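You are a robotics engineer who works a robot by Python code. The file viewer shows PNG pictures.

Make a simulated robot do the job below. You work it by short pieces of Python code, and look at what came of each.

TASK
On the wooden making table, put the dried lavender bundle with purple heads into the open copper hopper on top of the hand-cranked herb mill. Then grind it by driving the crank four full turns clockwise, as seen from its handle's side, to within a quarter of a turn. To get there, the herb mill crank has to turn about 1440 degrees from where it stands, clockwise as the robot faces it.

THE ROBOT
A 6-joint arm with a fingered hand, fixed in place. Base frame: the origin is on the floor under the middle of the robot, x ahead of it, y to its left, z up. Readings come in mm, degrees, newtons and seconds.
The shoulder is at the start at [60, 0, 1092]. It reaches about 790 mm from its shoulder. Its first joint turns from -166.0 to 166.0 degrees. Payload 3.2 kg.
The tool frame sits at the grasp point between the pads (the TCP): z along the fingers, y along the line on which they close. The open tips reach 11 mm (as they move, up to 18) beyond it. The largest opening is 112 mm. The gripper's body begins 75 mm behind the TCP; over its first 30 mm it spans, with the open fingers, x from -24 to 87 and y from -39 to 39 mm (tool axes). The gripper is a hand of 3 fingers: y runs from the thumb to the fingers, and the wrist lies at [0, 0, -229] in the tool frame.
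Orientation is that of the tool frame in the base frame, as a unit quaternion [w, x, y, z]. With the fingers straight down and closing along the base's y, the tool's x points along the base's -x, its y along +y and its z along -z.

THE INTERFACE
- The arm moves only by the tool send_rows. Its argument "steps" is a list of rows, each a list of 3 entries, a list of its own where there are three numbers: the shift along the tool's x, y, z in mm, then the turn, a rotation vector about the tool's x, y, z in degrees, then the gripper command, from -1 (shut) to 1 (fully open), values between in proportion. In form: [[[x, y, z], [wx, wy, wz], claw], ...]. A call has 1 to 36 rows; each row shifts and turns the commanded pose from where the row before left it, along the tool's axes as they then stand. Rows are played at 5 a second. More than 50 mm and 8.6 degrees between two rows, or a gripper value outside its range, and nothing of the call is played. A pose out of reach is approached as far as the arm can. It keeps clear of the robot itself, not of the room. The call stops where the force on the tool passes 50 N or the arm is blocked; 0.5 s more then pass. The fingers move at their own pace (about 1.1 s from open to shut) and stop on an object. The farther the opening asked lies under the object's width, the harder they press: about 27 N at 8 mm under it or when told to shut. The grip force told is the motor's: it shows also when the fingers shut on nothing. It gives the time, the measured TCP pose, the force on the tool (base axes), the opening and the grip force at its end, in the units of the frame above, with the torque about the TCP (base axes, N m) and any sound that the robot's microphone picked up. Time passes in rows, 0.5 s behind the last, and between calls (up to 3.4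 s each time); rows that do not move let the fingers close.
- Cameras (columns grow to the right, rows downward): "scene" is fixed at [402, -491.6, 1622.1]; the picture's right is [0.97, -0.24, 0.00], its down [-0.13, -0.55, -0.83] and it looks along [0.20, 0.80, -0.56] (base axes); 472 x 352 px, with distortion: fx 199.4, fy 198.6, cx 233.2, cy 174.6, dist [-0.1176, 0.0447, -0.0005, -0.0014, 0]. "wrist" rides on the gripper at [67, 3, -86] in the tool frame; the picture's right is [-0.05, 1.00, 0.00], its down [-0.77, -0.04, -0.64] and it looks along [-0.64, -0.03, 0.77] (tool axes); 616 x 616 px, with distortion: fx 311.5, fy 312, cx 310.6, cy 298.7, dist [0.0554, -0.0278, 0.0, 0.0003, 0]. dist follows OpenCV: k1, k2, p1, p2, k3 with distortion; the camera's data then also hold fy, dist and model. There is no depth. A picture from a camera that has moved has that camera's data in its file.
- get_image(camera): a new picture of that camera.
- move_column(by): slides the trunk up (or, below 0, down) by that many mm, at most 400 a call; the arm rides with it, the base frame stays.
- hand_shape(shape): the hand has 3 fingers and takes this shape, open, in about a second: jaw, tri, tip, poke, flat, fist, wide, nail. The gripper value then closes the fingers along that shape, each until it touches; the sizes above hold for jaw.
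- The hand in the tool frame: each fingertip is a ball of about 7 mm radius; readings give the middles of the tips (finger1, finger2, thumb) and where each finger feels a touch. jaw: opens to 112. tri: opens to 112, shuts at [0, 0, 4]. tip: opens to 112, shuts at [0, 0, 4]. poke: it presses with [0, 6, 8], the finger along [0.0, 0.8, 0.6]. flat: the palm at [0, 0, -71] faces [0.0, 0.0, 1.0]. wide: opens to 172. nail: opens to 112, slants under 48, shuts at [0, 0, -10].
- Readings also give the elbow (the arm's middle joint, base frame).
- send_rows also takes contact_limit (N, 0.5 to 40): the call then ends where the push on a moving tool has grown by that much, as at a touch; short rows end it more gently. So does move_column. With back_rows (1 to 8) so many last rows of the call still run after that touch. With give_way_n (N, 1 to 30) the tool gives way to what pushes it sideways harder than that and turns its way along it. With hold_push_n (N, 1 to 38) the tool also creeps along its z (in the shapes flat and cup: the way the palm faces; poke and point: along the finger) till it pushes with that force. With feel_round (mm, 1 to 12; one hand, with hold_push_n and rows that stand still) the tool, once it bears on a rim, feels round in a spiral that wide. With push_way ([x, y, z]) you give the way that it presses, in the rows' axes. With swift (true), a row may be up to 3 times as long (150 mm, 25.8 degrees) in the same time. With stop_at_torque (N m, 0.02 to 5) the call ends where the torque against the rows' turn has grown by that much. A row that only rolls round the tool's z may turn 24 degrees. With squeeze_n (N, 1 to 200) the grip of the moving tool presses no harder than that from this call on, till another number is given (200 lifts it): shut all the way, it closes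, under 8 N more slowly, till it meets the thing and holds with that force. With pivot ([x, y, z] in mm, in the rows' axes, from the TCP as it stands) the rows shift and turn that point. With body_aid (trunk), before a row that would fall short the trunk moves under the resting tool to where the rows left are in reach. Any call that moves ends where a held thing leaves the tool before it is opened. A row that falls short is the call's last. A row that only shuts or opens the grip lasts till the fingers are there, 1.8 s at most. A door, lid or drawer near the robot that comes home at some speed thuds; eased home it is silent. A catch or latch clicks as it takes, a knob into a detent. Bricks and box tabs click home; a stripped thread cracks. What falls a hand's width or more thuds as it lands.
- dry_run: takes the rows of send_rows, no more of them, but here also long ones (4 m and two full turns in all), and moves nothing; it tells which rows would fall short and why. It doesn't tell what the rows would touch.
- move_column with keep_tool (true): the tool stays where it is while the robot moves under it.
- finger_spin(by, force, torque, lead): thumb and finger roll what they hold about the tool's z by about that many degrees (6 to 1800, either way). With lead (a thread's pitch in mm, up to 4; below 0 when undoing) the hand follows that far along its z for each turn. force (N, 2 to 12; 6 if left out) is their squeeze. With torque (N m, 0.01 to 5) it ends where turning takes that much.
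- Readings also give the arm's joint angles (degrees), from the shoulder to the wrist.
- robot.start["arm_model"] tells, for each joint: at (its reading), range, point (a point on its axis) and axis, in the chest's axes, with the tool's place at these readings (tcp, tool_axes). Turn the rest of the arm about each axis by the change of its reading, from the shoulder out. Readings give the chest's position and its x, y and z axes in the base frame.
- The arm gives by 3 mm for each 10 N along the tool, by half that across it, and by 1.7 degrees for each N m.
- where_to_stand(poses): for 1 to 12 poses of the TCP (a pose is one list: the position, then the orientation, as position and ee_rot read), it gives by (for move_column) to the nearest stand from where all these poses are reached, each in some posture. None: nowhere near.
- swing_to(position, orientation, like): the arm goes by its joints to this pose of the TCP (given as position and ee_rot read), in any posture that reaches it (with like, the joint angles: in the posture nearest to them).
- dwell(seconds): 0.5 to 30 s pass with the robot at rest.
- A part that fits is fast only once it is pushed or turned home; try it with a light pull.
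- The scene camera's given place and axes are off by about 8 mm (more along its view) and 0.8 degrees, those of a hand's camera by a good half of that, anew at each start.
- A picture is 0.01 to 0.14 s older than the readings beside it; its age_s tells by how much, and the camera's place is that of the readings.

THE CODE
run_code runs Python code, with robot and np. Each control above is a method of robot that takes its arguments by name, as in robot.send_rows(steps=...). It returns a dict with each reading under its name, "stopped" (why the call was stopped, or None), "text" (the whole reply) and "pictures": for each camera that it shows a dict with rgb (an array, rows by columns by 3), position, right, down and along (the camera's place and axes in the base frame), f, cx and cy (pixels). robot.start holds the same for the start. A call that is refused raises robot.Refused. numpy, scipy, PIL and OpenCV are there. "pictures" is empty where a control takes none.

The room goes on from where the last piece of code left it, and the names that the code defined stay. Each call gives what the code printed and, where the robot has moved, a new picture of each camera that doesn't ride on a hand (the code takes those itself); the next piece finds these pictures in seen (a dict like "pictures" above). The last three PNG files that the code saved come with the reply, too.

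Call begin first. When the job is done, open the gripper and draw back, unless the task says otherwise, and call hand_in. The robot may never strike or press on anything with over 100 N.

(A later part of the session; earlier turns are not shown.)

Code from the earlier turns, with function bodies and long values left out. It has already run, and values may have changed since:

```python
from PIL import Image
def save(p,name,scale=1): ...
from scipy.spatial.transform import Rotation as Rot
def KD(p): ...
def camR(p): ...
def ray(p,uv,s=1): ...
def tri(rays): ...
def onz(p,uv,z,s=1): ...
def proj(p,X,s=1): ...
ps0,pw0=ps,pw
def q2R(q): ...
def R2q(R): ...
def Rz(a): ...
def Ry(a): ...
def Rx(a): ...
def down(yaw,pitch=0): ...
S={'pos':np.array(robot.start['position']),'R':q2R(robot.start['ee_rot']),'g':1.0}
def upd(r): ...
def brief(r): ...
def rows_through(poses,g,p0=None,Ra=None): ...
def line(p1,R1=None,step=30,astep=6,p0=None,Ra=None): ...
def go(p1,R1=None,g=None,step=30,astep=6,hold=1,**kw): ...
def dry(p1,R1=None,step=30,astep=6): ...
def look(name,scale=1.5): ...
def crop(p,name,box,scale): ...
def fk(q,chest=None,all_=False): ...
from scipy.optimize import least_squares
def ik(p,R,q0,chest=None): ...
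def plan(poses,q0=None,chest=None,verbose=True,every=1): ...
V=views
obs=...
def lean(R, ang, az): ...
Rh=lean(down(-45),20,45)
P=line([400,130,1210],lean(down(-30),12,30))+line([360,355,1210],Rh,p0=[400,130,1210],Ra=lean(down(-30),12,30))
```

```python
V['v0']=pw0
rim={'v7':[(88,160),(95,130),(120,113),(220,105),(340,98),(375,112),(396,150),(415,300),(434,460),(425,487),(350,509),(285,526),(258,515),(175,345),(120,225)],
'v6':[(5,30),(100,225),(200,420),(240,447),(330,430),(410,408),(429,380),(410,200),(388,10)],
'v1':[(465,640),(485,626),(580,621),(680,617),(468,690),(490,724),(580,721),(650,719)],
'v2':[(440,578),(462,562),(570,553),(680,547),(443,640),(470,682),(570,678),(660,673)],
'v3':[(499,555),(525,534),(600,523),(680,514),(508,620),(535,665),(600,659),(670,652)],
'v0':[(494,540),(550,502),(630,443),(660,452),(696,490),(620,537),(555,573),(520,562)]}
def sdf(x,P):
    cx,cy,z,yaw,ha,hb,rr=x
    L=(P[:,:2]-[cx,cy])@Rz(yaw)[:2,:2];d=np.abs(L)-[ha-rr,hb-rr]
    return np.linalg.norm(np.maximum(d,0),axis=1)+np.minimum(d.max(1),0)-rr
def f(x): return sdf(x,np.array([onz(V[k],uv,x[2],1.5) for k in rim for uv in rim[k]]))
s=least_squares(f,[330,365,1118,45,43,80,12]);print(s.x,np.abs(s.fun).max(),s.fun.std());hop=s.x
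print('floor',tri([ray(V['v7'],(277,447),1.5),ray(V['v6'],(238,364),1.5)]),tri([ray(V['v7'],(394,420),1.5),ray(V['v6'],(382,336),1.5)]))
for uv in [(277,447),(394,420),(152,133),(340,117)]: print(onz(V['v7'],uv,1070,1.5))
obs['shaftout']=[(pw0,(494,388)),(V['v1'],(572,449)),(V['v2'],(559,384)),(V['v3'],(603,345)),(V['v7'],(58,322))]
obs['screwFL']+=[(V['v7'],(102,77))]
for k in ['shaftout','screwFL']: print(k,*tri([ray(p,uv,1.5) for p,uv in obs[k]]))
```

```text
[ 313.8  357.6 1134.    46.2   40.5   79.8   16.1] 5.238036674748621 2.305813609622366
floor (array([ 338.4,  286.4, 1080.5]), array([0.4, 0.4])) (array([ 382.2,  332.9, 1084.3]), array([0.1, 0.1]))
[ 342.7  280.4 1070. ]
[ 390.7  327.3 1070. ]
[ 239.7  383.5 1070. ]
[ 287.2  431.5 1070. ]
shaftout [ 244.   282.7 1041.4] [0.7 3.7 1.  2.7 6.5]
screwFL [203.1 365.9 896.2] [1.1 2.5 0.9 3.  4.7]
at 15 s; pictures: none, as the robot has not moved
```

```python
O={'A':{'v0':(362,494),'v1':(217,455),'v3':(224,432),'v4':(471,485),'v5':(472,546),'v6':(313,504),'v7':(323,532)},
'B':{'v0':(324,527),'v1':(110,458),'v2':(89,437),'v3':(118,447),'v4':(411,577),'v5':(400,645),'v6':(335,563),'v7':(343,584)},
'C':{'v0':(480,558),'v1':(269,629),'v2':(255,619),'v3':(294,622),'v6':(511,447),'v7':(507,477)},
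'FR':{'v0':(456,383),'v1':(453,421),'v2':(440,386),'v3':(468,369)},
'FL':{'v0':(565,277),'v1':(633,411),'v2':(627,371),'v3':(663,337),'v7':(102,77)},
'BL':{'v0':(643,357),'v7':(349,59)},
'corner':{'v0':(598,66),'v1':(786,284),'v2':(783,231),'v3':(822,173)},
'stem':{'v0':(373,459),'v1':(277,423),'v2':(257,394),'v3':(282,391),'v4':(475,381),'v5':(477,427),'v6':(265,462)},
'tie':{'v0':(375,446),'v1':(296,412),'v2':(278,382),'v3':(301,377),'v4':(475,340),'v5':(478,378)},
'ball3':{'v0':(343,593),'v1':(36,565),'v3':(49,566),'v6':(431,594),'v7':(433,610),'v4':(478,685)},
}
def corr(p,x):
    R=camR(p);q=dict(p);q['position']=np.array(p['position'])+R@x[:3];R2=R@Rot.from_rotvec(np.radians(x[3:6])).as_matrix()
    q['right'],q['down'],q['along']=R2.T;return q
names=[k for k in O if k!='ball3']
X0=np.array([tri([ray(V[v],uv,1.5) for v,uv in O[k].items()])[0] for k in names])
def f(x):
    C={v:corr(V[v],x) for v in V};X=x[6:].reshape(-1,3)
    return np.r_[np.concatenate([proj(C[v],X[i],1.5)[0]-uv for i,k in enumerate(names) for v,uv in O[k].items()]),x[:3]/4,x[3:6]/0.45]
x0=np.r_[np.zeros(6),X0.ravel()];print('before',f(x0).std())
s=least_squares(f,x0);print(np.round(s.x[:6],2).tolist(),s.fun.std(),np.abs(s.fun).max())
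for k,X in zip(names,s.x[6:].reshape(-1,3)):print(k,X)
i=0
for k in names:
    print(k,{v:tuple(np.round(s.fun[i+2*j:i+2*j+2],1).tolist()) for j,v in enumerate(O[k])});i+=2*len(O[k])
cal=s.x[:6]
```

```text
before 2.5777673944476533
[2.83, -5.49, 7.84, -0.57, 0.05, 0.46] 1.2051492611106935 2.7126167727628285
A [517.3  93.5 891. ]
B [591.4  19.5 891.2]
C [681.6 259.7 893.2]
FR [329.8 246.9 890.7]
FL [206.4 369.4 892.2]
BL [308.7 471.5 889.5]
corner [ 39.7 385.2 875.2]
stem [451.4 119.1 884.8]
tie [427.6 127.4 887.6]
A {'v0': (0.7, 0.8), 'v1': (0.2, -0.5), 'v3': (0.5, -1.8), 'v4': (-0.7, 1.8), 'v5': (0.5, -0.4), 'v6': (-0.3, 0.2), 'v7': (0.7, -1.2)}
B {'v0': (1.6, 2.6), 'v1': (2.3, 1.5), 'v2': (-2.6, -1.2), 'v3': (1.2, -1.0), 'v4': (-1.4, 1.7), 'v5': (0.2, -1.9), 'v6': (0.2, 1.0), 'v7': (0.4, -0.6)}
C {'v0': (-2.4, 0.7), 'v1': (0.9, 0.3), 'v2': (-1.7, 0.2), 'v3': (2.0, -0.9), 'v6': (0.8, 0.9), 'v7': (0.3, -1.2)}
FR {'v0': (0.5, -0.4), 'v1': (1.3, 0.3), 'v2': (-1.8, 1.0), 'v3': (-0.0, -1.2)}
FL {'v0': (-0.1, -0.8), 'v1': (0.4, 1.6), 'v2': (-2.4, 1.7), 'v3': (-0.4, -0.9), 'v7': (-1.0, -0.7)}
BL {'v0': (0.8, -0.4), 'v7': (-0.1, 0.4)}
corner {'v0': (0.2, -0.3), 'v1': (2.7, 1.1), 'v2': (-2.2, 1.0), 'v3': (-0.8, -1.6)}
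stem {'v0': (-0.6, -0.8), 'v1': (0.6, 0.2), 'v2': (-1.4, -0.3), 'v3': (1.3, -0.9), 'v4': (-0.5, 2.3), 'v5': (1.0, -1.5), 'v6': (-0.0, 0.8)}
tie {'v0': (-0.1, 0.3), 'v1': (1.2, 0.8), 'v2': (-2.7, -0.3), 'v3': (1.3, -1.1), 'v4': (-0.4, 2.1), 'v5': (0.6, -1.7)}
at 15 s; pictures: none, as the robot has not moved
```

```python
vs=list(V)
def f(x):
    dv=x[6:6+6*len(vs)].reshape(-1,6)
    C={v:corr(V[v],x[:6]+dv[i]) for i,v in enumerate(vs)};X=x[6+6*len(vs):].reshape(-1,3)
    return np.r_[np.concatenate([proj(C[v],X[i],1.5)[0]-uv for i,k in enumerate(names) for v,uv in O[k].items()])/0.7,x[:3]/3,x[3:6]/0.4,(dv/np.array([.7,.7,.7,.2,.2,.2])).ravel()]
x0=np.r_[np.zeros(6+6*len(vs)),X0.ravel()]
s=least_squares(f,x0);print(np.round(s.x[:6],2).tolist(),s.fun.std(),np.abs(s.fun).max())
print('sd',np.sqrt(np.diag(np.linalg.inv(s.jac.T@s.jac)))[:6].round(2).tolist())
for k,X in zip(names,s.x[6+6*len(vs):].reshape(-1,3)):print(k,X)
cal=s.x[:6];dv=s.x[6:6+6*len(vs)].reshape(-1,6);print(dv.round(2).tolist())
C={v:corr(V[v],cal+dv[i]) for i,v in enumerate(vs)}
from PIL import ImageDraw
im=Image.fromarray(V['v7']['rgb']).resize((1848,1848),Image.BICUBIC);d=ImageDraw.Draw(im)
for p,col in((V['v7'],'red'),(corr(V['v7'],cal),'lime')):
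    for t in S['last']['fingertips']:
        X=S['pos']+S['R']@np.array(t);v=X-p['position'];v/=np.linalg.norm(v);e1=np.cross(v,[0,0,1]);e1/=np.linalg.norm(e1);e2=np.cross(v,e1)
        uv=proj(p,[X+7*(e1*np.cos(a)+e2*np.sin(a)) for a in np.linspace(0,6.283,40)],3);d.line([tuple(u) for u in uv],fill=col)
out=Image.new('RGB',(1200,600));out.paste(im.crop((200,750,500,1050)).resize((600,600)),(0,0));out.paste(im.crop((1330,660,1630,960)).resize((600,600)),(600,0));out.save('tips.png')
```

```text
[3.3, -0.17, 0.8, -0.19, 0.2, 0.23] 0.7092119304395126 3.711500067977828
sd [1.28, 1.58, 2.55, 0.2, 0.15, 0.28]
A [515.9  95.5 898.4]
B [591.8  20.9 897. ]
C [680.  262.2 898.8]
FR [327.2 247.3 901.6]
FL [203.6 368.6 902.9]
BL [303.8 471.  900.6]
corner [ 37.6 384.3 885.2]
stem [449.8 120.7 893.2]
tie [426.2 128.9 895.7]
[[-0.05, 0.39, -0.52, -0.08, 0.16, 0.11], [-0.31, 0.07, -0.15, 0.02, -0.14, 0.12], [0.36, -0.7, 0.73, 0.13, 0.05, -0.09], [0.02, 0.44, 0.12, -0.12, -0.09, 0.12], [0.19, -0.29, -0.05, 0.18, 0.05, 0.1], [0.05, 0.05, -0.15, -0.05, 0.07, -0.03], [-0.12, -0.04, 0.22, 0.11, 0.03, -0.18], [0.03, 0.07, -0.17, -0.23, -0.08, -0.11]]
at 15 s; pictures: tips.png
```

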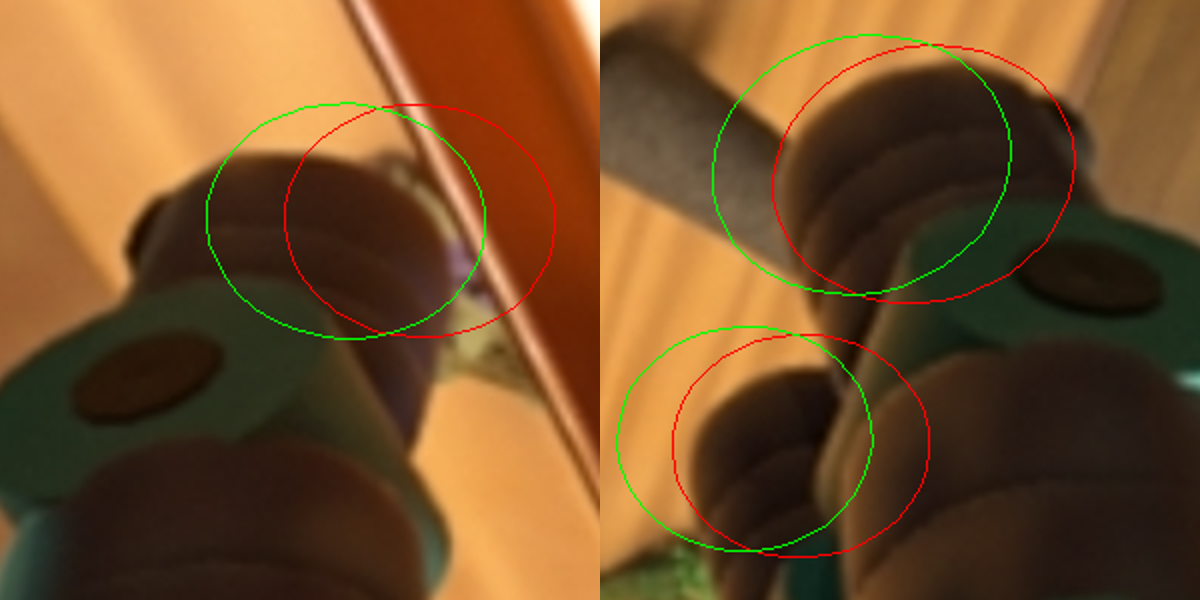

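```python
def f(x): return sdf(x,np.array([onz(C[k],uv,x[2],1.5) for k in rim for uv in rim[k]]))
s=least_squares(f,[330,365,1118,45,43,80,12]);print('hopper',s.x,np.abs(s.fun).max(),s.fun.std());hop=s.x
inv={id(p):k for k,p in V.items()}
for k in ['hend','shaftin','shaftout','purple','leafR','leafL','bud','bud2']:
    print(k,*tri([ray(C[inv[id(p)]],uv,1.5) for p,uv in obs[k]]))
print('floor',tri([ray(C['v7'],(277,447),1.5),ray(C['v6'],(238,364),1.5)]),tri([ray(C['v7'],(394,420),1.5),ray(C['v6'],(382,336),1.5)]))
for uv in [(277,447),(394,420),(152,133),(340,117)]: print(onz(C['v7'],uv,1085,1.5))
print('tip',onz(C['v4'],(448,46),895,1.5))
```

```text
hopper [ 315.8  360.  1134.4   45.3   40.5   78.6   14.2] 4.539268088716151 1.0551246306773163
hend [190.6 232.3 976.6] [1.2 0.3 0.3 1. ]
shaftin [ 287.   329.3 1043.9] [0.9 0.  0.7 0.5]
shaftout [ 243.7  286.1 1044.6] [1.7 1.5 0.5 0.8 2.1]
purple [357.2 150.6 906.4] [0.6 1.  0.9 1.2]
leafR [346.7 179.6 886.9] [ 5.4  5.2 10.5]
leafL [328.4 136.7 914.2] [0.3 0.3]
bud [367.9 158.7 912.9] [0.3 0.3]
bud2 [346.1 162.  913.6] [0.2 0.2]
floor (array([ 342.9,  287.5, 1079.2]), array([0.4, 0.4])) (array([ 387.6,  334.2, 1082.4]), array([0., 0.]))
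[ 340.9  291.4 1085. ]
[ 386.   335.3 1085. ]
[ 244.3  387.9 1085. ]
[ 288.8  432.9 1085. ]
tip [322.3 154.8 895. ]
at 15 s; pictures: none, as the robot has not moved
```

```python
go([390,140,1210],lean(down(-30),12,30))
go([380,141,1000],down(-17,0))
for g in (0.3,0,-0.3,-0.6,-0.9,0.0):
    r=upd(robot.send_rows(steps=[[[0,0,0],[0,0,0],g]]*2));print(g,r['width'],r['fingertips'],r['position'])
S['g']=0.0
look('v8')
print('hopper reach');plan([(np.array([316,360,z]),down(-44.7)) for z in (1100,1130,1160,1175,1190)],q0=[-55,25,0,70,-35,110,-20]);
```

```text
t 17.1 pos [389.4, 140.8, 1211.4] q [0.076, 0.257, 0.961, 0.074] F [-1.0, 0.4, 0.0] M [-0.02, -0.01, 0.01] w 112.2 gf 0.1 J [-22.0, 3.4, 0.0, 83.1, -28.1, 97.7, -67.9] stopped None
t 19.2 pos [380.3, 141.2, 1001.5] q [-0.001, 0.148, 0.989, 0.003] F [0.8, -0.4, -0.4] M [-0.02, 0.01, -0.02] w 112.2 gf 0.1 J [-23.7, 17.9, 0.0, 109.9, -16.0, 61.0, -66.0] stopped None
0.3 72.6 [[10.5, 42.0, 4.7], [-9.2, 42.2, 5.7], [-0.6, -45.0, 3.0]] [380.4, 141.3, 1001.9]
0 54.8 [[10.1, 34.1, 5.6], [-9.9, 33.3, 4.3], [0.2, -34.8, 2.8]] [380.4, 141.3, 1001.9]
-0.3 39.9 [[10.1, 26.1, 4.1], [-9.8, 25.5, 4.3], [0.3, -26.8, 3.4]] [380.4, 141.3, 1001.9]
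-0.6 22.1 [[10.2, 16.9, 3.6], [-10.3, 17.1, 4.2], [0.6, -18.0, 2.8]] [380.4, 141.3, 1001.9]
-0.9 5.2 [[10.8, 9.6, 3.2], [-10.4, 8.8, 4.1], [0.2, -9.7, 3.6]] [380.4, 141.3, 1001.9]
0.0 55.6 [[9.8, 34.9, 5.0], [-9.7, 34.9, 4.0], [-0.7, -35.6, 3.1]] [380.4, 141.3, 1001.9]
hopper reach
[ 316  360 1100] [-54.7  30.2   0.   67.6 -30.3  98.8 -20.8] 0.0 65.2
[ 316  360 1130] [-54.7  30.6   0.   60.4 -34.6 108.1 -25.2] 0.0 55.9
[ 316  360 1160] [-54.7  32.2   0.   51.1 -40.6 119.4 -31.1] 0.0 44.6
[ 316  360 1175] [-54.7  33.6   0.   45.2 -44.7 126.4 -35.3] 0.0 37.6
[ 316  360 1190] [-54.7  35.9   0.   37.6 -50.7 135.5 -41.3] 0.0 28.5
at 27 s; pictures: scene, v8.png
```

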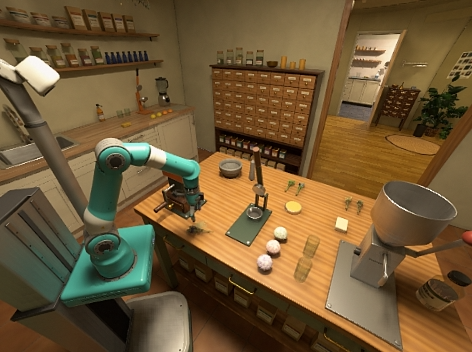

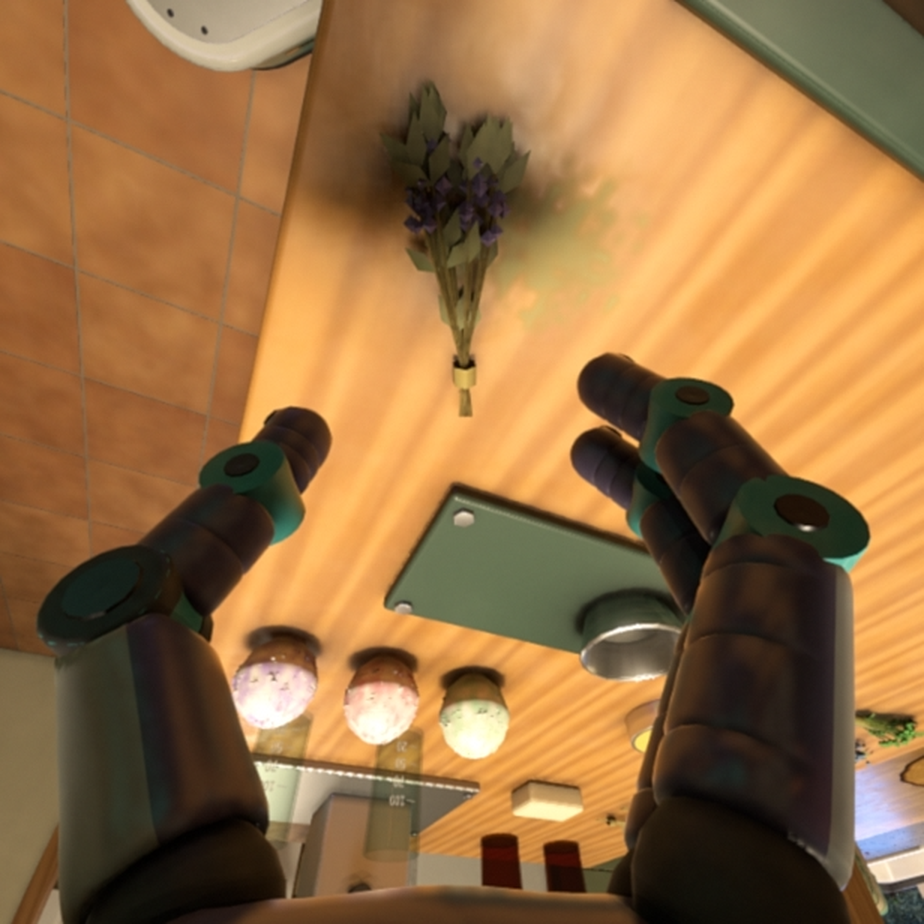

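```python
c8=corr(V['v8'],cal)
st=onz(c8,(465,415),893,1.5);hd=onz(c8,(455,200),903,1.5);print(st,hd,onz(c8,(463,376),895,1.5),onz(c8,(430,83),903,1.5),onz(c8,(495,118),903,1.5))
u=(hd-st)[:2];u/=np.linalg.norm(u);yawb=np.degrees(np.arctan2(-u[1],-u[0]));gp=st[:2]+u*72;print(yawb,gp)
go([*gp,925],down(yawb),hold=2)
look('v9')
go([*gp,888],down(yawb),step=2,hold=0,contact_limit=3)
print(S['last']['text'])
look('v10')
```

```text
[450.2 120.6 893. ] [355.2 151.1 903. ] [427.3 127.9 895. ] [322.9 155.1 903. ] [337.9 171.3 903. ]
-17.79476340764004 [381.6 142.6]
t 28.3 pos [382.8, 142.9, 923.7] q [0.002, 0.153, 0.988, -0.002] F [0.1, -0.4, 0.5] M [-0.01, 0.02, 0.01] w 55.7 gf 0.0 J [-24.1, 27.3, 0.0, 115.1, -11.8, 43.6, -59.2] stopped None
t 32.4 pos [380.1, 143.1, 892.5] q [0.003, 0.157, 0.988, -0.001] F [0.0, -0.3, -0.1] M [0.01, 0.0, 0.0] w 55.8 gf 0.1 J [-24.3, 31.7, 0.0, 116.7, -9.9, 36.5, -56.5] stopped stopped in row 18: the force on the tool changed by as much as was asked; the commanded pose now lies on the row's line, as far along as the tool got
time_s: 32.4
position: [380.1, 143.1, 892.5]
ee_rot: [0.003, 0.157, 0.988, -0.001]
ft_force: [0.0, -0.3, -0.1]
moment: [0.01, 0.0, 0.0]
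width: 55.8
grip_force: 0.1
shape: jaw
fingertips: [[10.1, 35.7, 5.1], [-9.7, 34.9, 4.0], [-0.7, -35.6, 3.1]]
touch: [[11.9, 36.2, 12.7], -, -]
joint angles: [-24.3, 31.7, 0.0, 116.7, -9.9, 36.5, -56.5]
elbow: [227.4, 74.4, 1326.7]
joints allow a turn about the tool's z of: [230.0, -110.0]
trunk travel left (down, up): [-575.0, 15.0]
chest position: [1.0, -0.4, 1092.0]
chest axes: [[1.0, 0.0, 0.0], [0.0, 1.0, -0.0001], [0.0, 0.0001, 1.0]]
stopped in row 18: the force on the tool changed by as much as was asked; the commanded pose now lies on the row's line, as far along as the tool got
at 32 s; pictures: scene, v9.png, v10.png
```

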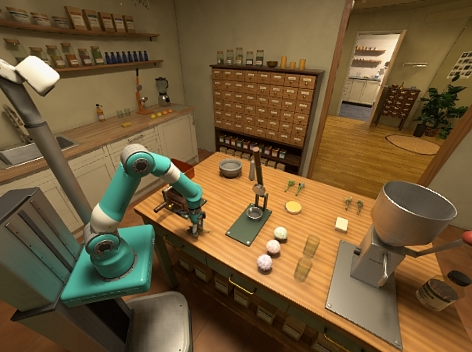

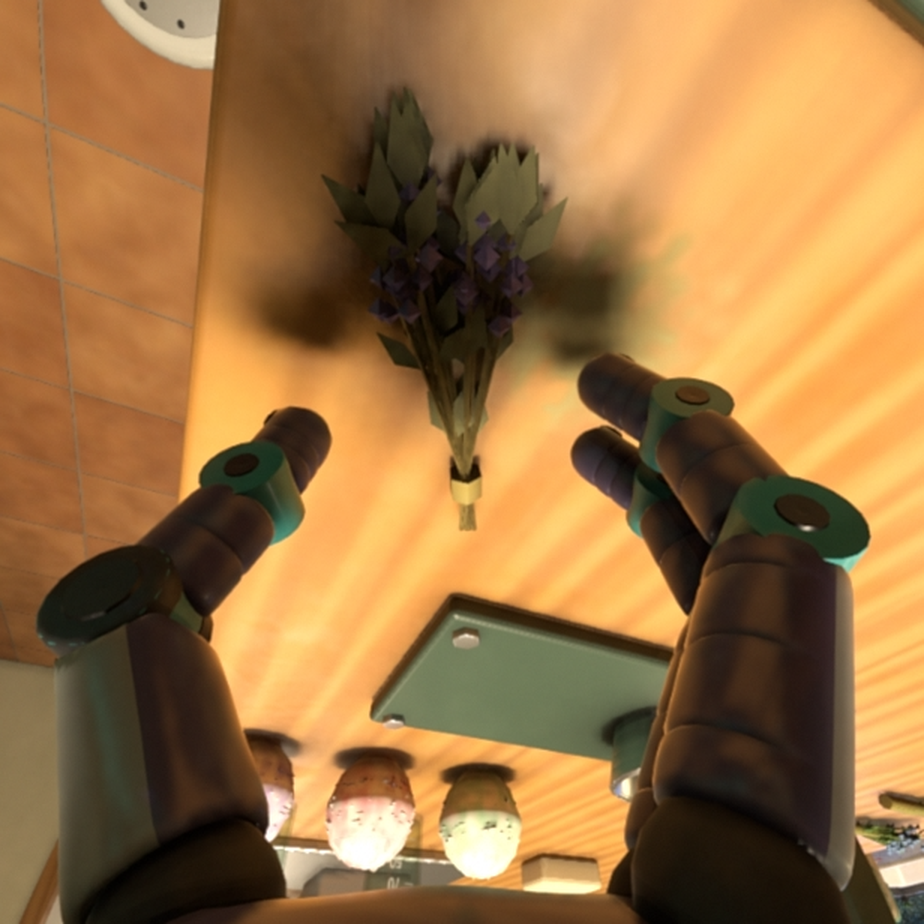

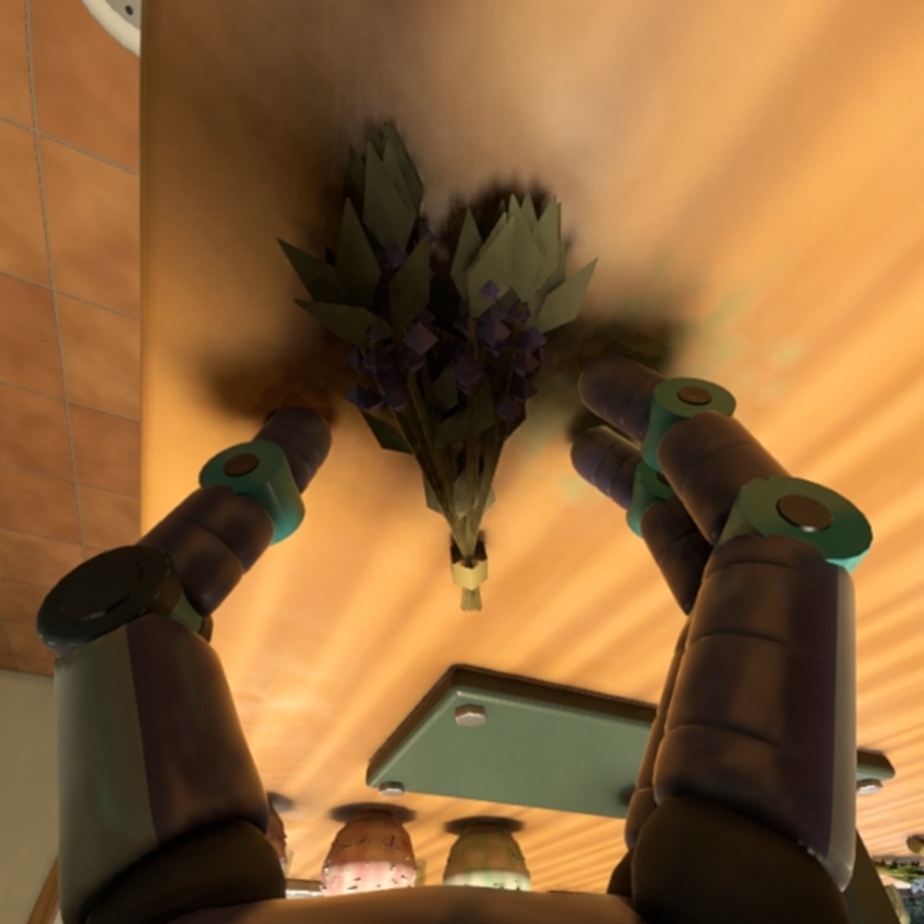

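```python
go([*gp,896],down(yawb),step=2,hold=1)
S['g']=-1
r=upd(robot.send_rows(steps=[[[0,0,0],[0,0,0],-1]]*6,squeeze_n=6));print(r['text'])
look('v11')
```

```text
t 33.2 pos [381.5, 142.7, 894.9] q [-0.002, 0.158, 0.987, -0.001] F [0.2, -0.3, -0.1] M [-0.01, -0.01, -0.01] w 55.8 gf 0.0 J [-23.8, 31.5, 0.0, 116.0, -9.7, 38.0, -57.9] stopped None
time_s: 35.6
position: [381.4, 142.7, 894.8]
ee_rot: [-0.002, 0.158, 0.987, -0.001]
ft_force: [0.7, 0.0, 0.1]
mean force: [-0.01, -0.04, 0.01]
moment: [-0.03, -0.02, 0.03]
width: 25.5
grip_force: 5.8
shape: jaw
fingertips: [[10.1, 21.2, 4.3], [-9.7, 19.6, 3.9], [-0.4, -19.2, 3.9]]
touch: [[9.8, 15.9, 4.3], [-9.1, 14.4, 4.5], [1.5, -15.1, 2.5]]
joint angles: [-23.8, 31.6, 0.0, 116.0, -9.8, 38.0, -57.9]
elbow: [228.7, 72.2, 1324.3]
joints allow a turn about the tool's z of: [230.0, -110.0]
trunk travel left (down, up): [-575.0, 15.0]
chest position: [1.0, -0.4, 1092.0]
chest axes: [[1.0, 0.0, 0.0], [0.0, 1.0, -0.0001], [0.0, 0.0001, 1.0]]
at 36 s; pictures: scene, v11.png
```

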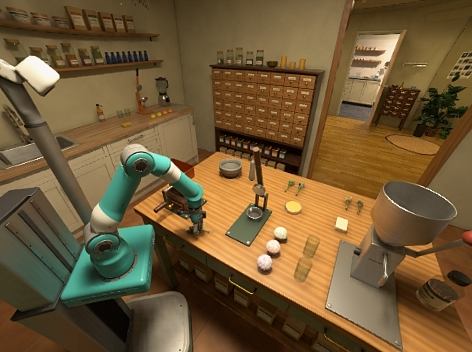

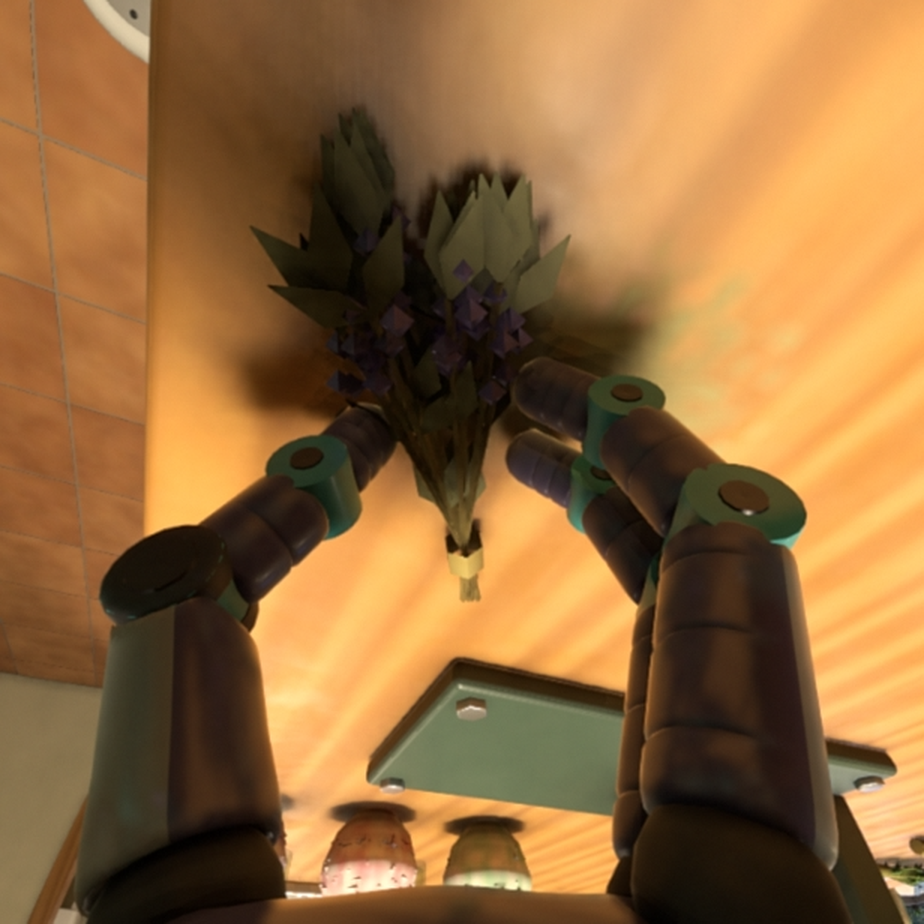

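```python
go([*gp,925],down(yawb),step=6,hold=1)
r=go([*gp,1000],down(yawb),step=15,hold=2);print(r['text'])
look('v12')
crop(robot.get_image(camera='scene')['pictures']['scene'],'sc.png',(130,130,270,260),6)
```

```text
t 37.2 pos [381.1, 142.2, 926.3] q [-0.002, 0.152, 0.988, -0.001] F [0.9, 0.2, -0.1] M [-0.01, 0.02, -0.02] w 25.5 gf 6.0 J [-23.8, 27.2, 0.0, 114.8, -11.5, 44.4, -60.2] stopped None
t 38.7 pos [380.8, 141.5, 999.5] q [0.0, 0.152, 0.988, 0.004] F [-0.1, -0.2, -0.2] M [0.01, 0.0, -0.03] w 25.5 gf 5.7 J [-23.5, 18.2, 0.0, 109.9, -15.8, 60.5, -65.5] stopped None
time_s: 38.7
position: [380.8, 141.5, 999.5]
ee_rot: [0.0, 0.152, 0.988, 0.004]
ft_force: [-0.1, -0.2, -0.2]
mean force: [-0.59, -0.17, 0.05]
moment: [0.01, 0.0, -0.03]
width: 25.5
grip_force: 5.7
shape: jaw
fingertips: [[10.0, 20.4, 4.1], [-9.7, 19.6, 3.9], [-0.4, -19.2, 3.9]]
touch: [[10.6, 16.2, 4.1], [-9.4, 14.2, 3.9], [1.1, -14.9, 2.5]]
joint angles: [-23.5, 18.2, 0.0, 109.9, -15.8, 60.5, -65.5]
elbow: [174.4, 52.3, 1362.1]
joints allow a turn about the tool's z of: [230.0, -100.0]
trunk travel left (down, up): [-575.0, 15.0]
chest position: [1.0, -0.4, 1092.0]
chest axes: [[1.0, 0.0, 0.0], [0.0, 1.0, -0.0001], [0.0, 0.0001, 1.0]]
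at 39 s; pictures: scene, v12.png, sc.png
```

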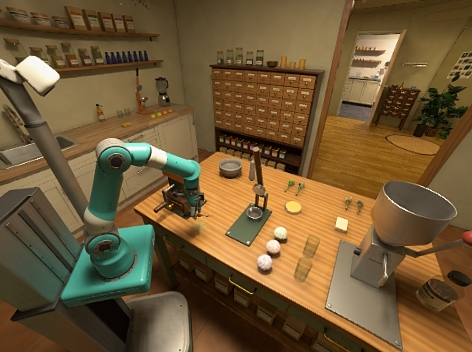

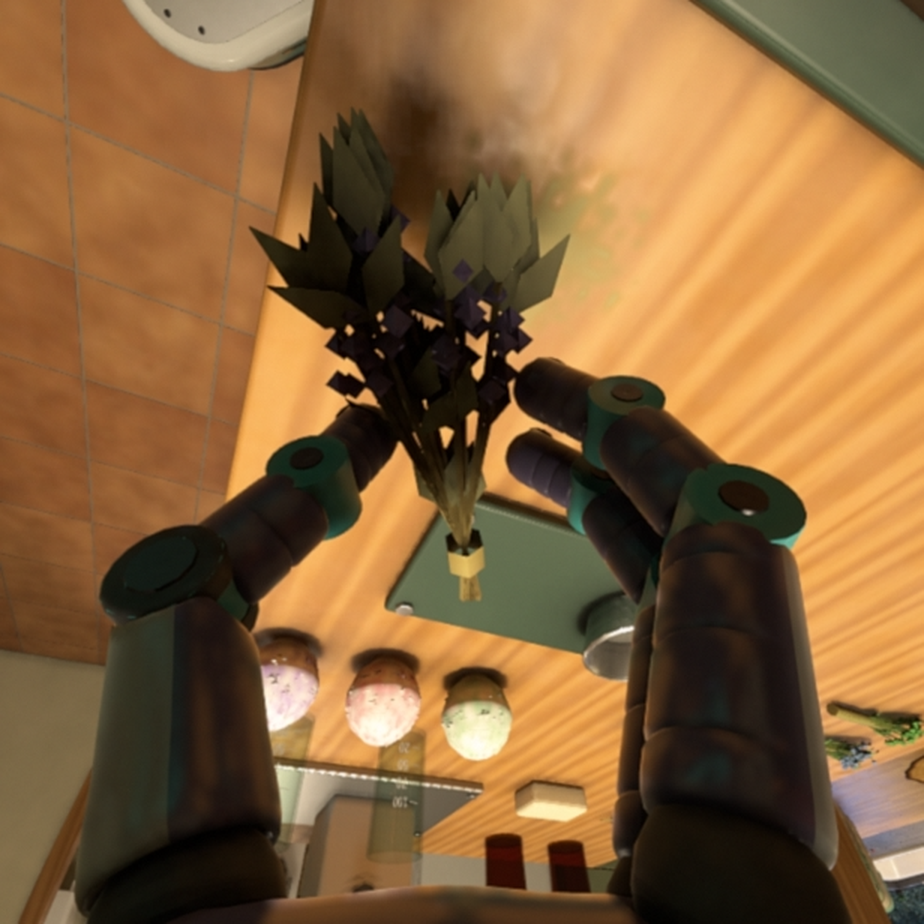

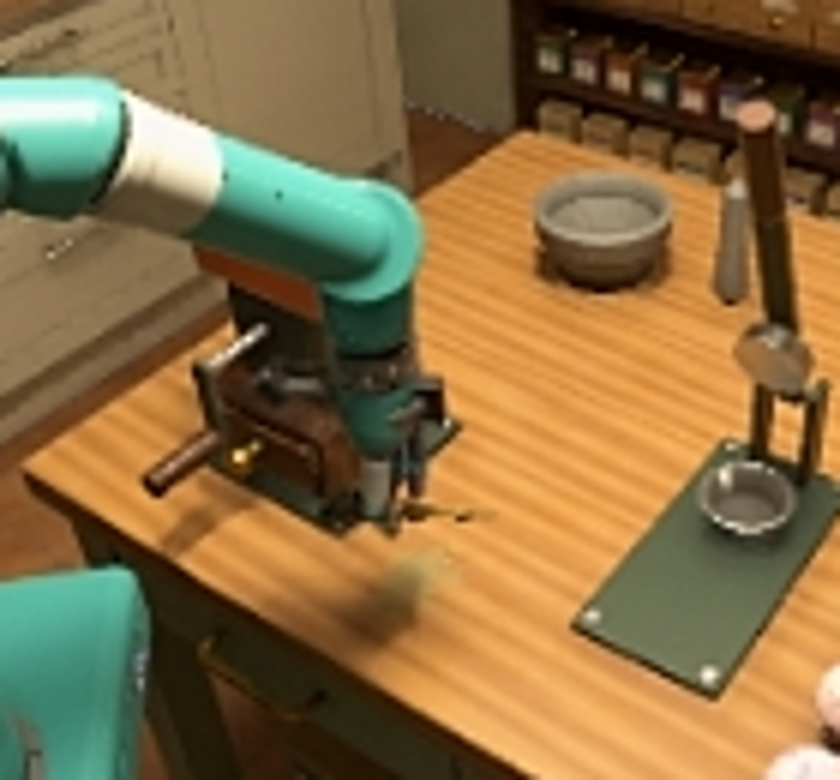

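```python
c=corr(V['v12'],cal)
for uv,z in (((470,600),0),((464,560),0),((355,110),-5),((500,178),-5),((425,300),-5)):
    X=onz(c,uv,S['pos'][2]-z,1.5);print(S['R'].T@(X-S['pos']))
a=np.array([np.cos(np.radians(45.3)),np.sin(np.radians(45.3)),0]);b=np.array([a[1],-a[0],0]);Z=np.array([0,0,1.])
Rp=down(-44.7+2.5)
hp=np.array([hop[0],hop[1],0])+Rp[:,0]*5
print(hp)
plan(line([390,150,1182],down(-30),p0=S['pos'])+line(hp+[0,0,1182],Rp,p0=[390,150,1182],Ra=down(-30)),every=4)
go([390,150,1182],down(-30),step=20)
go(hp+[0,0,1182],Rp,step=20,hold=2)
look('v13')
crop(robot.get_image(camera='scene')['pictures']['scene'],'sc.png',(130,110,250,230),7)
```

```text
[-69.2   2.6  -0.1]
[-48.5   1.7  -0. ]
[59.5 -7.8 -5. ]
[50.4 12.2 -4.8]
[32.5 -1.  -5. ]
[312.1 363.4   0. ]
[ 382.1  142.7 1025.6] [-23.8  15.7   0.  107.1 -17.9  66.8 -65.4] 0.0 39.9
[ 387.4  147.6 1129.9] [-24.4  12.1   0.   88.7 -28.4  94.8 -67.8] 0.0 58.3
[ 370.5  203.3 1182. ] [-33.4  15.3   0.   72.9 -36.6 112.1 -60.2] 0.0 51.9
[ 331.6  310.  1182. ] [-49.   25.2   0.   57.7 -40.8 119.8 -42.7] 0.0 44.2
[ 312.1  363.4 1182. ] [-55.4  34.8   0.   41.5 -47.4 130.6 -39.8] 0.0 33.4
t 41.1 pos [390.9, 152.6, 1183.0] q [0.003, 0.259, 0.966, 0.001] F [1.2, 0.2, -0.9] M [0.03, 0.02, 0.01] w 25.3 gf 6.0 J [-24.8, 13.7, 0.0, 75.0, -36.1, 110.9, -71.1] stopped None
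t 44.2 pos [312.3, 364.0, 1180.3] q [0.0, 0.36, 0.933, -0.001] F [-0.9, -0.1, 1.0] M [0.0, 0.0, -0.01] w 25.3 gf 6.2 J [-55.2, 34.8, 0.0, 41.7, -47.1, 130.3, -39.8] stopped None
at 44 s; pictures: scene, v13.png, sc.png
```

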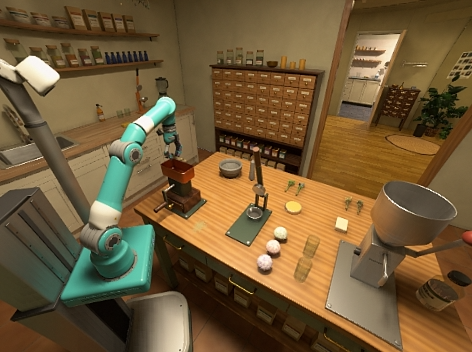

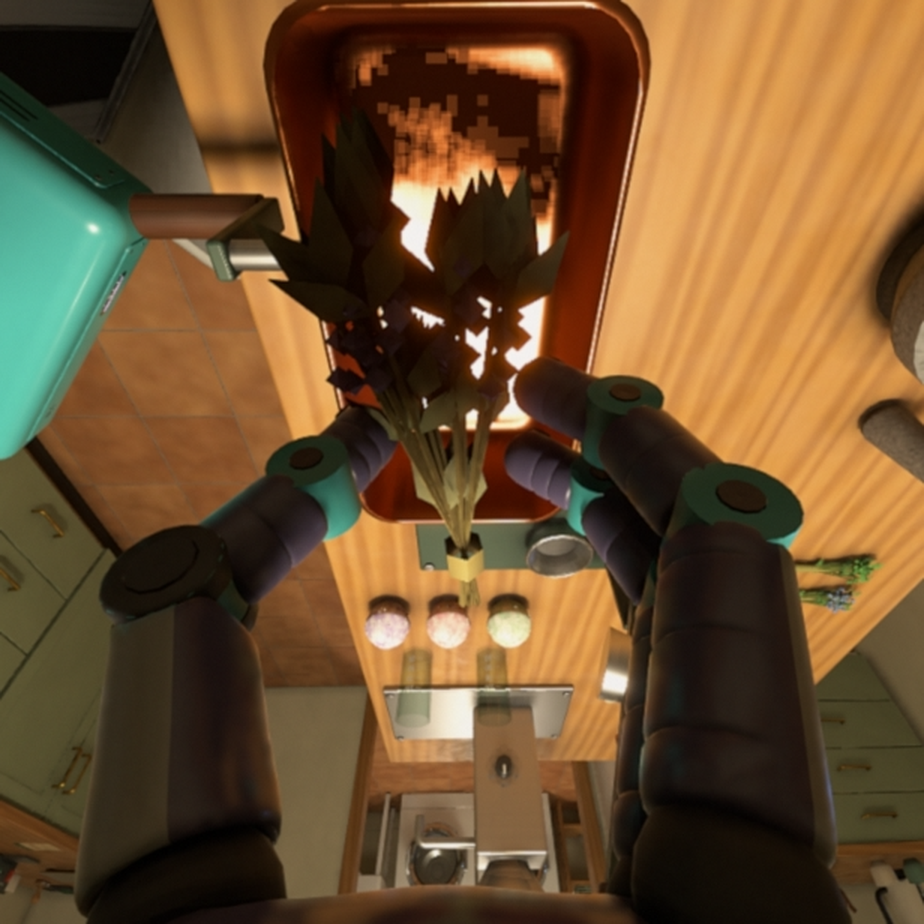

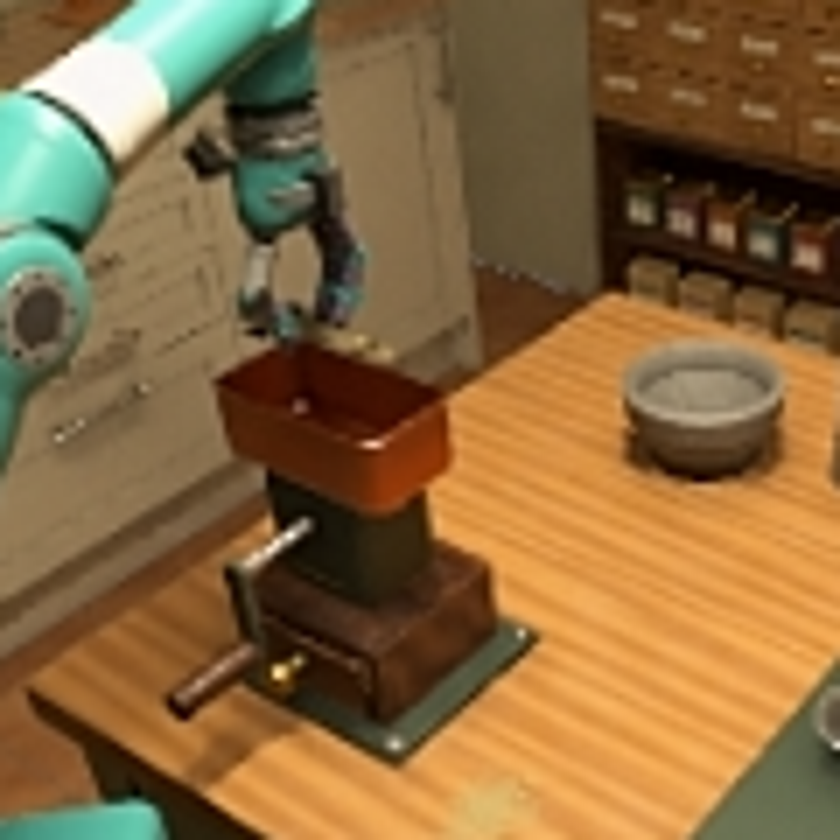

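```python
C['v13']=corr(V['v13'],cal)
rim['v13']=[(267,60),(275,25),(310,5),(460,3),(600,4),(635,25),(646,65),(622,210),(594,350),(289,180),(365,505),(385,519),(440,520),(520,519)]
def f(x): return sdf(x,np.array([onz(C[k],uv,x[2],1.5) for k in rim for uv in rim[k]]))
s=least_squares(f,hop);print('hopper',s.x,np.abs(s.fun).max(),s.fun.std(),s.fun[-14:]);hop=s.x
for uv in rim['v13']:
    X=onz(C['v13'],uv,hop[2],1.5);print(S['R'].T@(X-S['pos']),end=' ')
```

```text
hopper [ 316.3  360.4 1133.9   45.1   40.8   78.5   13.9] 4.713552855953004 1.1437121459490194 [-0.4  0.  -0.6 -0.4 -0.1  1.4  1.9  2.5  2.4 -0.3 -1.6 -0.1  0.1 -0.4]
[ 65.6 -36.2  46.5] [ 71.1 -32.8  46.4] [ 73.7 -24.7  46.4] [72.6  5.8 46.4] [71.  34.3 46.3] [67.4 42.  46.3] [60.8 45.5 46.3] [32.4 45.2 46.3] [-7.  43.3 46.4] [ 43.2 -38.2  46.5] [-72.7 -41.4  46.6] [-81.6 -34.6  46.6] [-83.5 -11.6  46.5] [-84.6  22.2  46.5]
at 44 s; pictures: none, as the robot has not moved
```

```python
hp=np.array([hop[0],hop[1],0])+Rp[:,0]*5-Rp[:,1]*(-0.5)
go(hp+[0,0,1155],Rp,step=10,hold=1)
r=go(hp+[0,0,1098],Rp,step=2,hold=0,contact_limit=2);print(r['text'])
look('v14')
crop(robot.get_image(camera='scene')['pictures']['scene'],'sc.png',(130,110,250,230),7)
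```

```text
t 45.1 pos [313.8, 364.0, 1155.2] q [0.0, 0.36, 0.933, -0.001] F [-0.2, -0.8, -0.6] M [0.0, 0.0, 0.0] w 25.3 gf 5.6 J [-55.0, 32.2, 0.0, 52.0, -39.7, 118.1, -32.5] stopped None
t 49.8 pos [313.7, 363.3, 1116.3] q [-0.001, 0.36, 0.933, -0.001] F [-0.6, -0.5, 0.1] M [0.01, 0.01, 0.05] w 25.7 gf 6.7 J [-55.1, 30.6, 0.0, 63.2, -32.7, 104.2, -25.5] stopped stopped in row 21: the force on the tool changed by as much as was asked; the commanded pose now lies on the row's line, as far along as the tool got
time_s: 49.8
position: [313.7, 363.3, 1116.3]
ee_rot: [-0.001, 0.36, 0.933, -0.001]
ft_force: [-0.6, -0.5, 0.1]
moment: [0.01, 0.01, 0.05]
width: 25.7
grip_force: 6.7
shape: jaw
fingertips: [[9.9, 20.1, 4.7], [-9.3, 18.1, 3.2], [-0.4, -19.2, 3.9]]
touch: [[10.0, 16.3, 5.0], [-9.3, 14.0, 3.9], [1.2, -14.8, 3.0]]
joint angles: [-55.1, 30.6, 0.0, 63.2, -32.7, 104.2, -25.5]
elbow: [162.1, 146.2, 1328.4]
joints allow a turn about the tool's z of: [190.0, -140.0]
trunk travel left (down, up): [-575.0, 15.0]
chest position: [0.9, -0.4, 1092.0]
chest axes: [[1.0, 0.0, 0.0001], [0.0, 1.0, -0.0001], [-0.0001, 0.0001, 1.0]]
stopped in row 21: the force on the tool changed by as much as was asked; the commanded pose now lies on the row's line, as far along as the tool got
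at 50 s; pictures: scene, v14.png, sc.png
```

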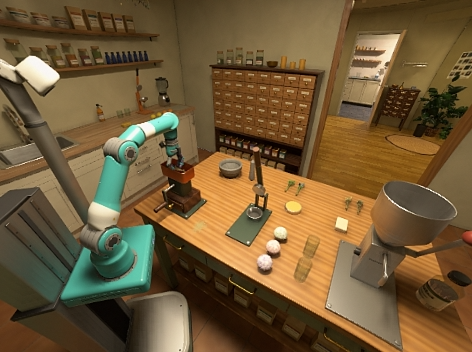

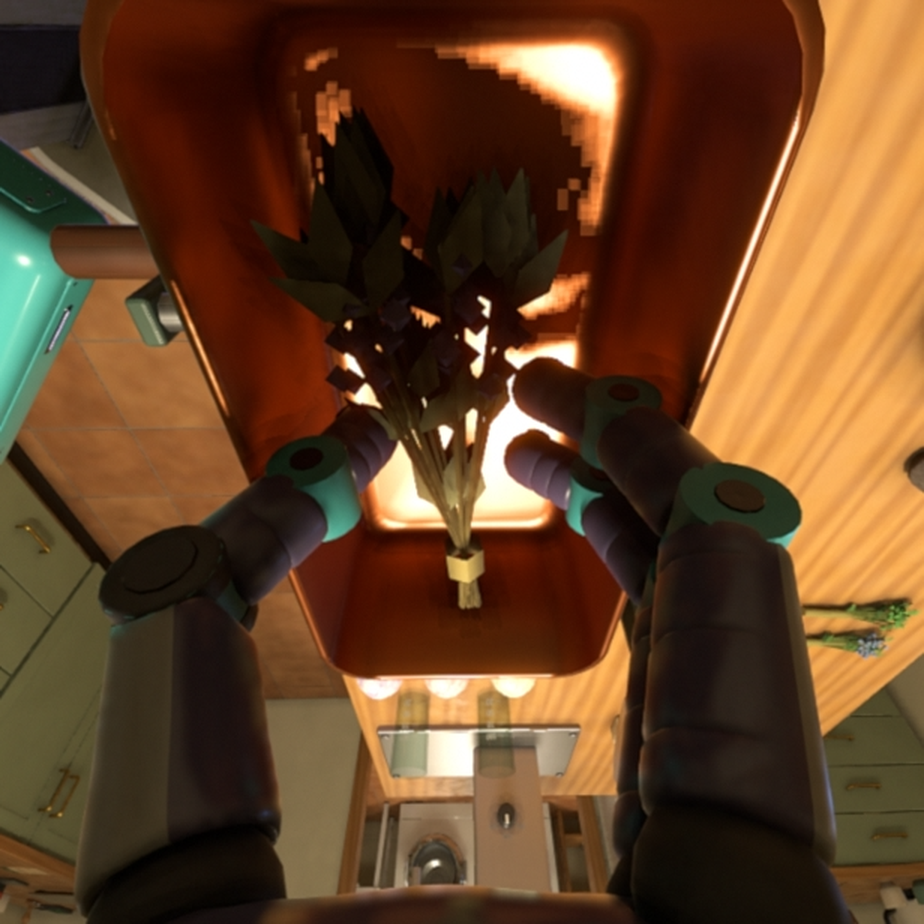

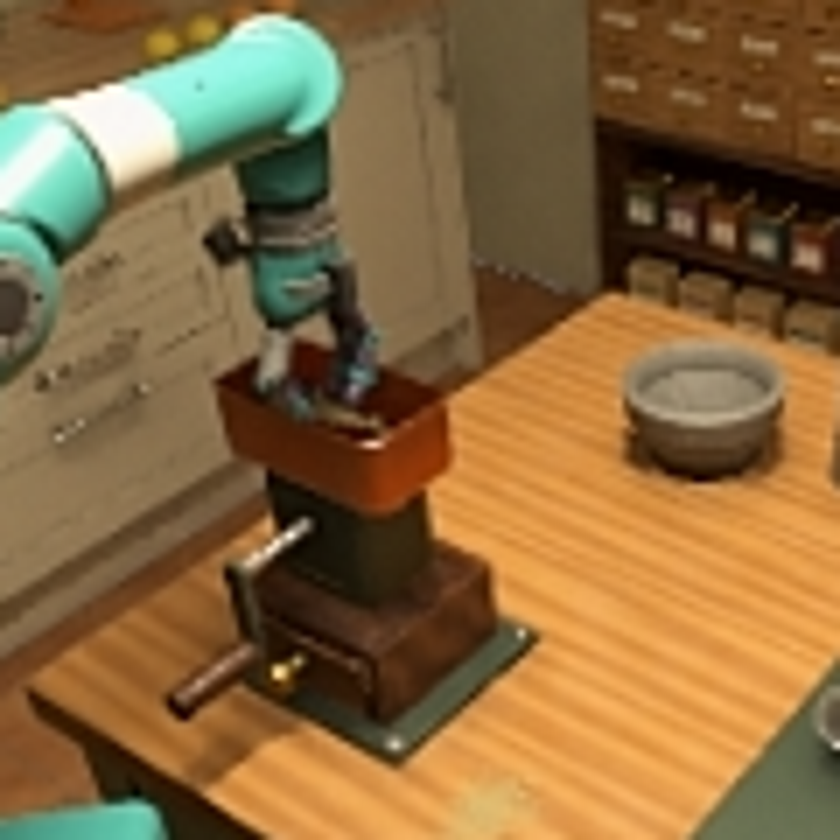

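```python
go(S['pos']+[0,0,6]-Rp[:,1]*1.0,Rp,step=3,hold=1)
S['g']=-0.38
r=upd(robot.send_rows(steps=[[[0,0,0],[0,0,0],-0.38]]*4));print(r['text'])
look('v15')
```

```text
t 50.7 pos [310.9, 362.1, 1122.4] q [-0.001, 0.36, 0.933, -0.001] F [-0.1, 0.6, -0.4] M [0.02, 0.03, 0.0] w 25.7 gf 6.3 J [-55.1, 30.4, 0.0, 62.3, -33.4, 105.7, -26.2] stopped None
time_s: 52.6
position: [310.6, 361.9, 1122.7]
ee_rot: [-0.002, 0.36, 0.933, -0.002]
ft_force: [-0.7, 0.0, 1.4]
mean force: [-0.3, -0.09, 0.22]
moment: [-0.08, 0.05, 0.0]
width: 35.7
grip_force: 0.1
shape: jaw
fingertips: [[9.5, 23.6, 3.7], [-9.9, 23.7, 4.0], [-0.6, -23.7, 3.8]]
touch: [[9.1, 42.9, -7.4], [-9.9, 42.1, -7.2], [0.4, -35.9, -7.4]]
joint angles: [-55.1, 30.5, 0.0, 62.2, -33.5, 106.0, -26.3]
elbow: [163.8, 146.4, 1327.5]
joints allow a turn about the tool's z of: [190.0, -140.0]
trunk travel left (down, up): [-575.0, 15.0]
chest position: [0.8, -0.5, 1092.1]
chest axes: [[1.0, 0.0, 0.0002], [0.0, 1.0, 0.0], [-0.0002, 0.0, 1.0]]
at 53 s; pictures: scene, v15.png
```

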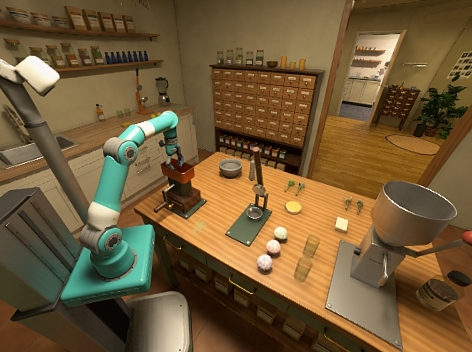

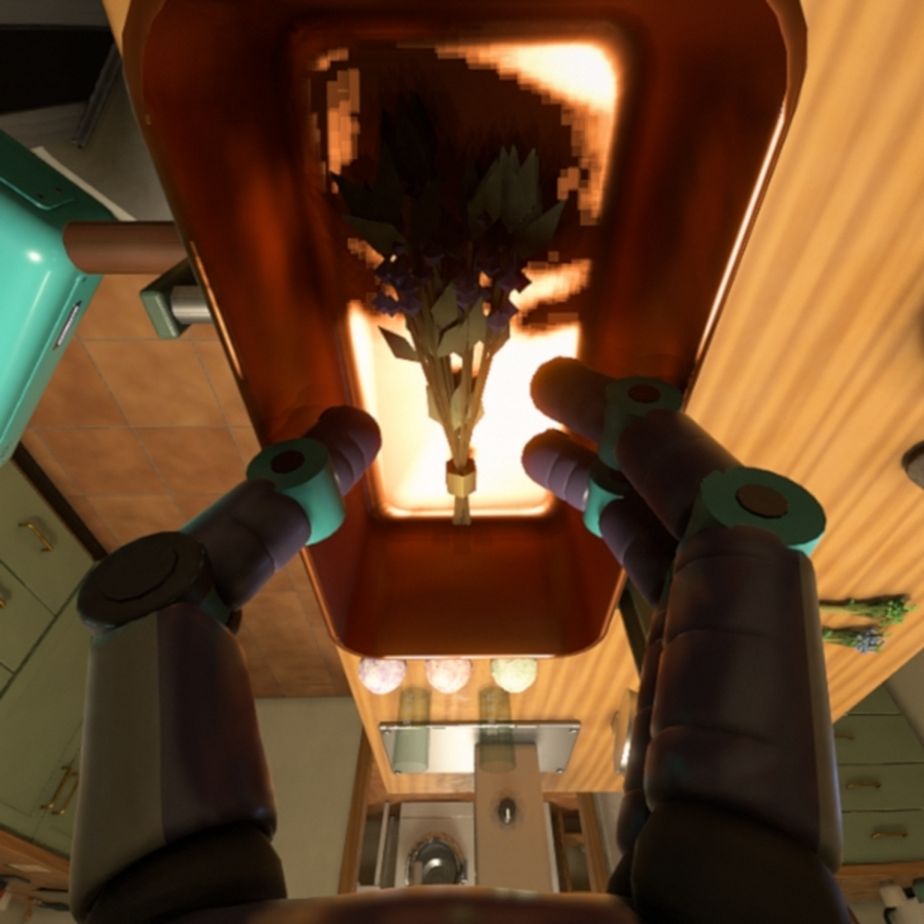

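```python
go(S['pos']+[0,0,58],Rp,step=10,hold=2)
look('v16')
O0=np.array([243.7,286.1,1044.5])
p1=O0-a*50+Z*135
plan(line(p1,down(0))+line(O0-a*70+Z*80,down(45),p0=p1,Ra=down(0)),every=3)
go(p1,down(0),step=25,g=0.2,hold=2)
look('v17')
go(O0-a*70+Z*80,down(45),step=25,hold=3)
look('v18')
```

```text
t 54.4 pos [312.1, 363.4, 1179.6] q [-0.001, 0.36, 0.933, -0.001] F [0.2, -0.9, 0.7] M [-0.01, -0.01, 0.01] w 34.6 gf 0.0 J [-55.2, 34.5, 0.0, 42.4, -46.6, 129.5, -39.2] stopped None
[ 299.2  349.3 1179.6] [-55.7  28.4   0.   53.1 -42.1 122.3 -39.5] 0.0 41.7
[ 260.3  307.  1179.5] [-57.1  14.3   0.   74.7 -36.  110.9 -47.9] 0.0 53.1
[ 221.5  264.7 1179.5] [-58.8   2.7   0.   89.9 -33.6 106.  -59.5] 0.0 57.1
[ 205.   247.  1165.8] [-59.8  -2.1   0.   98.3 -31.3 101.  -72.7] 0.0 48.7
[ 199.7  241.7 1145.1] [-60.2  -3.4   0.  104.2 -28.6  94.9 -86.5] 0.0 42.8
[ 194.5  236.3 1124.5] [ -60.6   -4.4    0.   109.7  -26.2   89.  -100.5] 0.0 37.3
t 56.7 pos [208.8, 251.4, 1178.8] q [0.004, 0.003, 1.0, 0.0] F [-0.5, -0.6, 0.8] M [-0.02, -0.03, 0.0] w 67.0 gf 0.1 J [-59.5, -1.0, 0.0, 94.2, -33.3, 104.8, -63.2] stopped None
t 59.0 pos [194.1, 233.7, 1126.0] q [0.0, -0.384, 0.923, 0.003] F [0.0, 0.1, 0.0] M [-0.03, 0.02, 0.03] w 67.0 gf 0.0 J [-59.9, -4.9, 0.0, 110.1, -25.9, 89.0, -101.5] stopped None
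at 59 s; pictures: scene, v16.png, v17.png, v18.png
```

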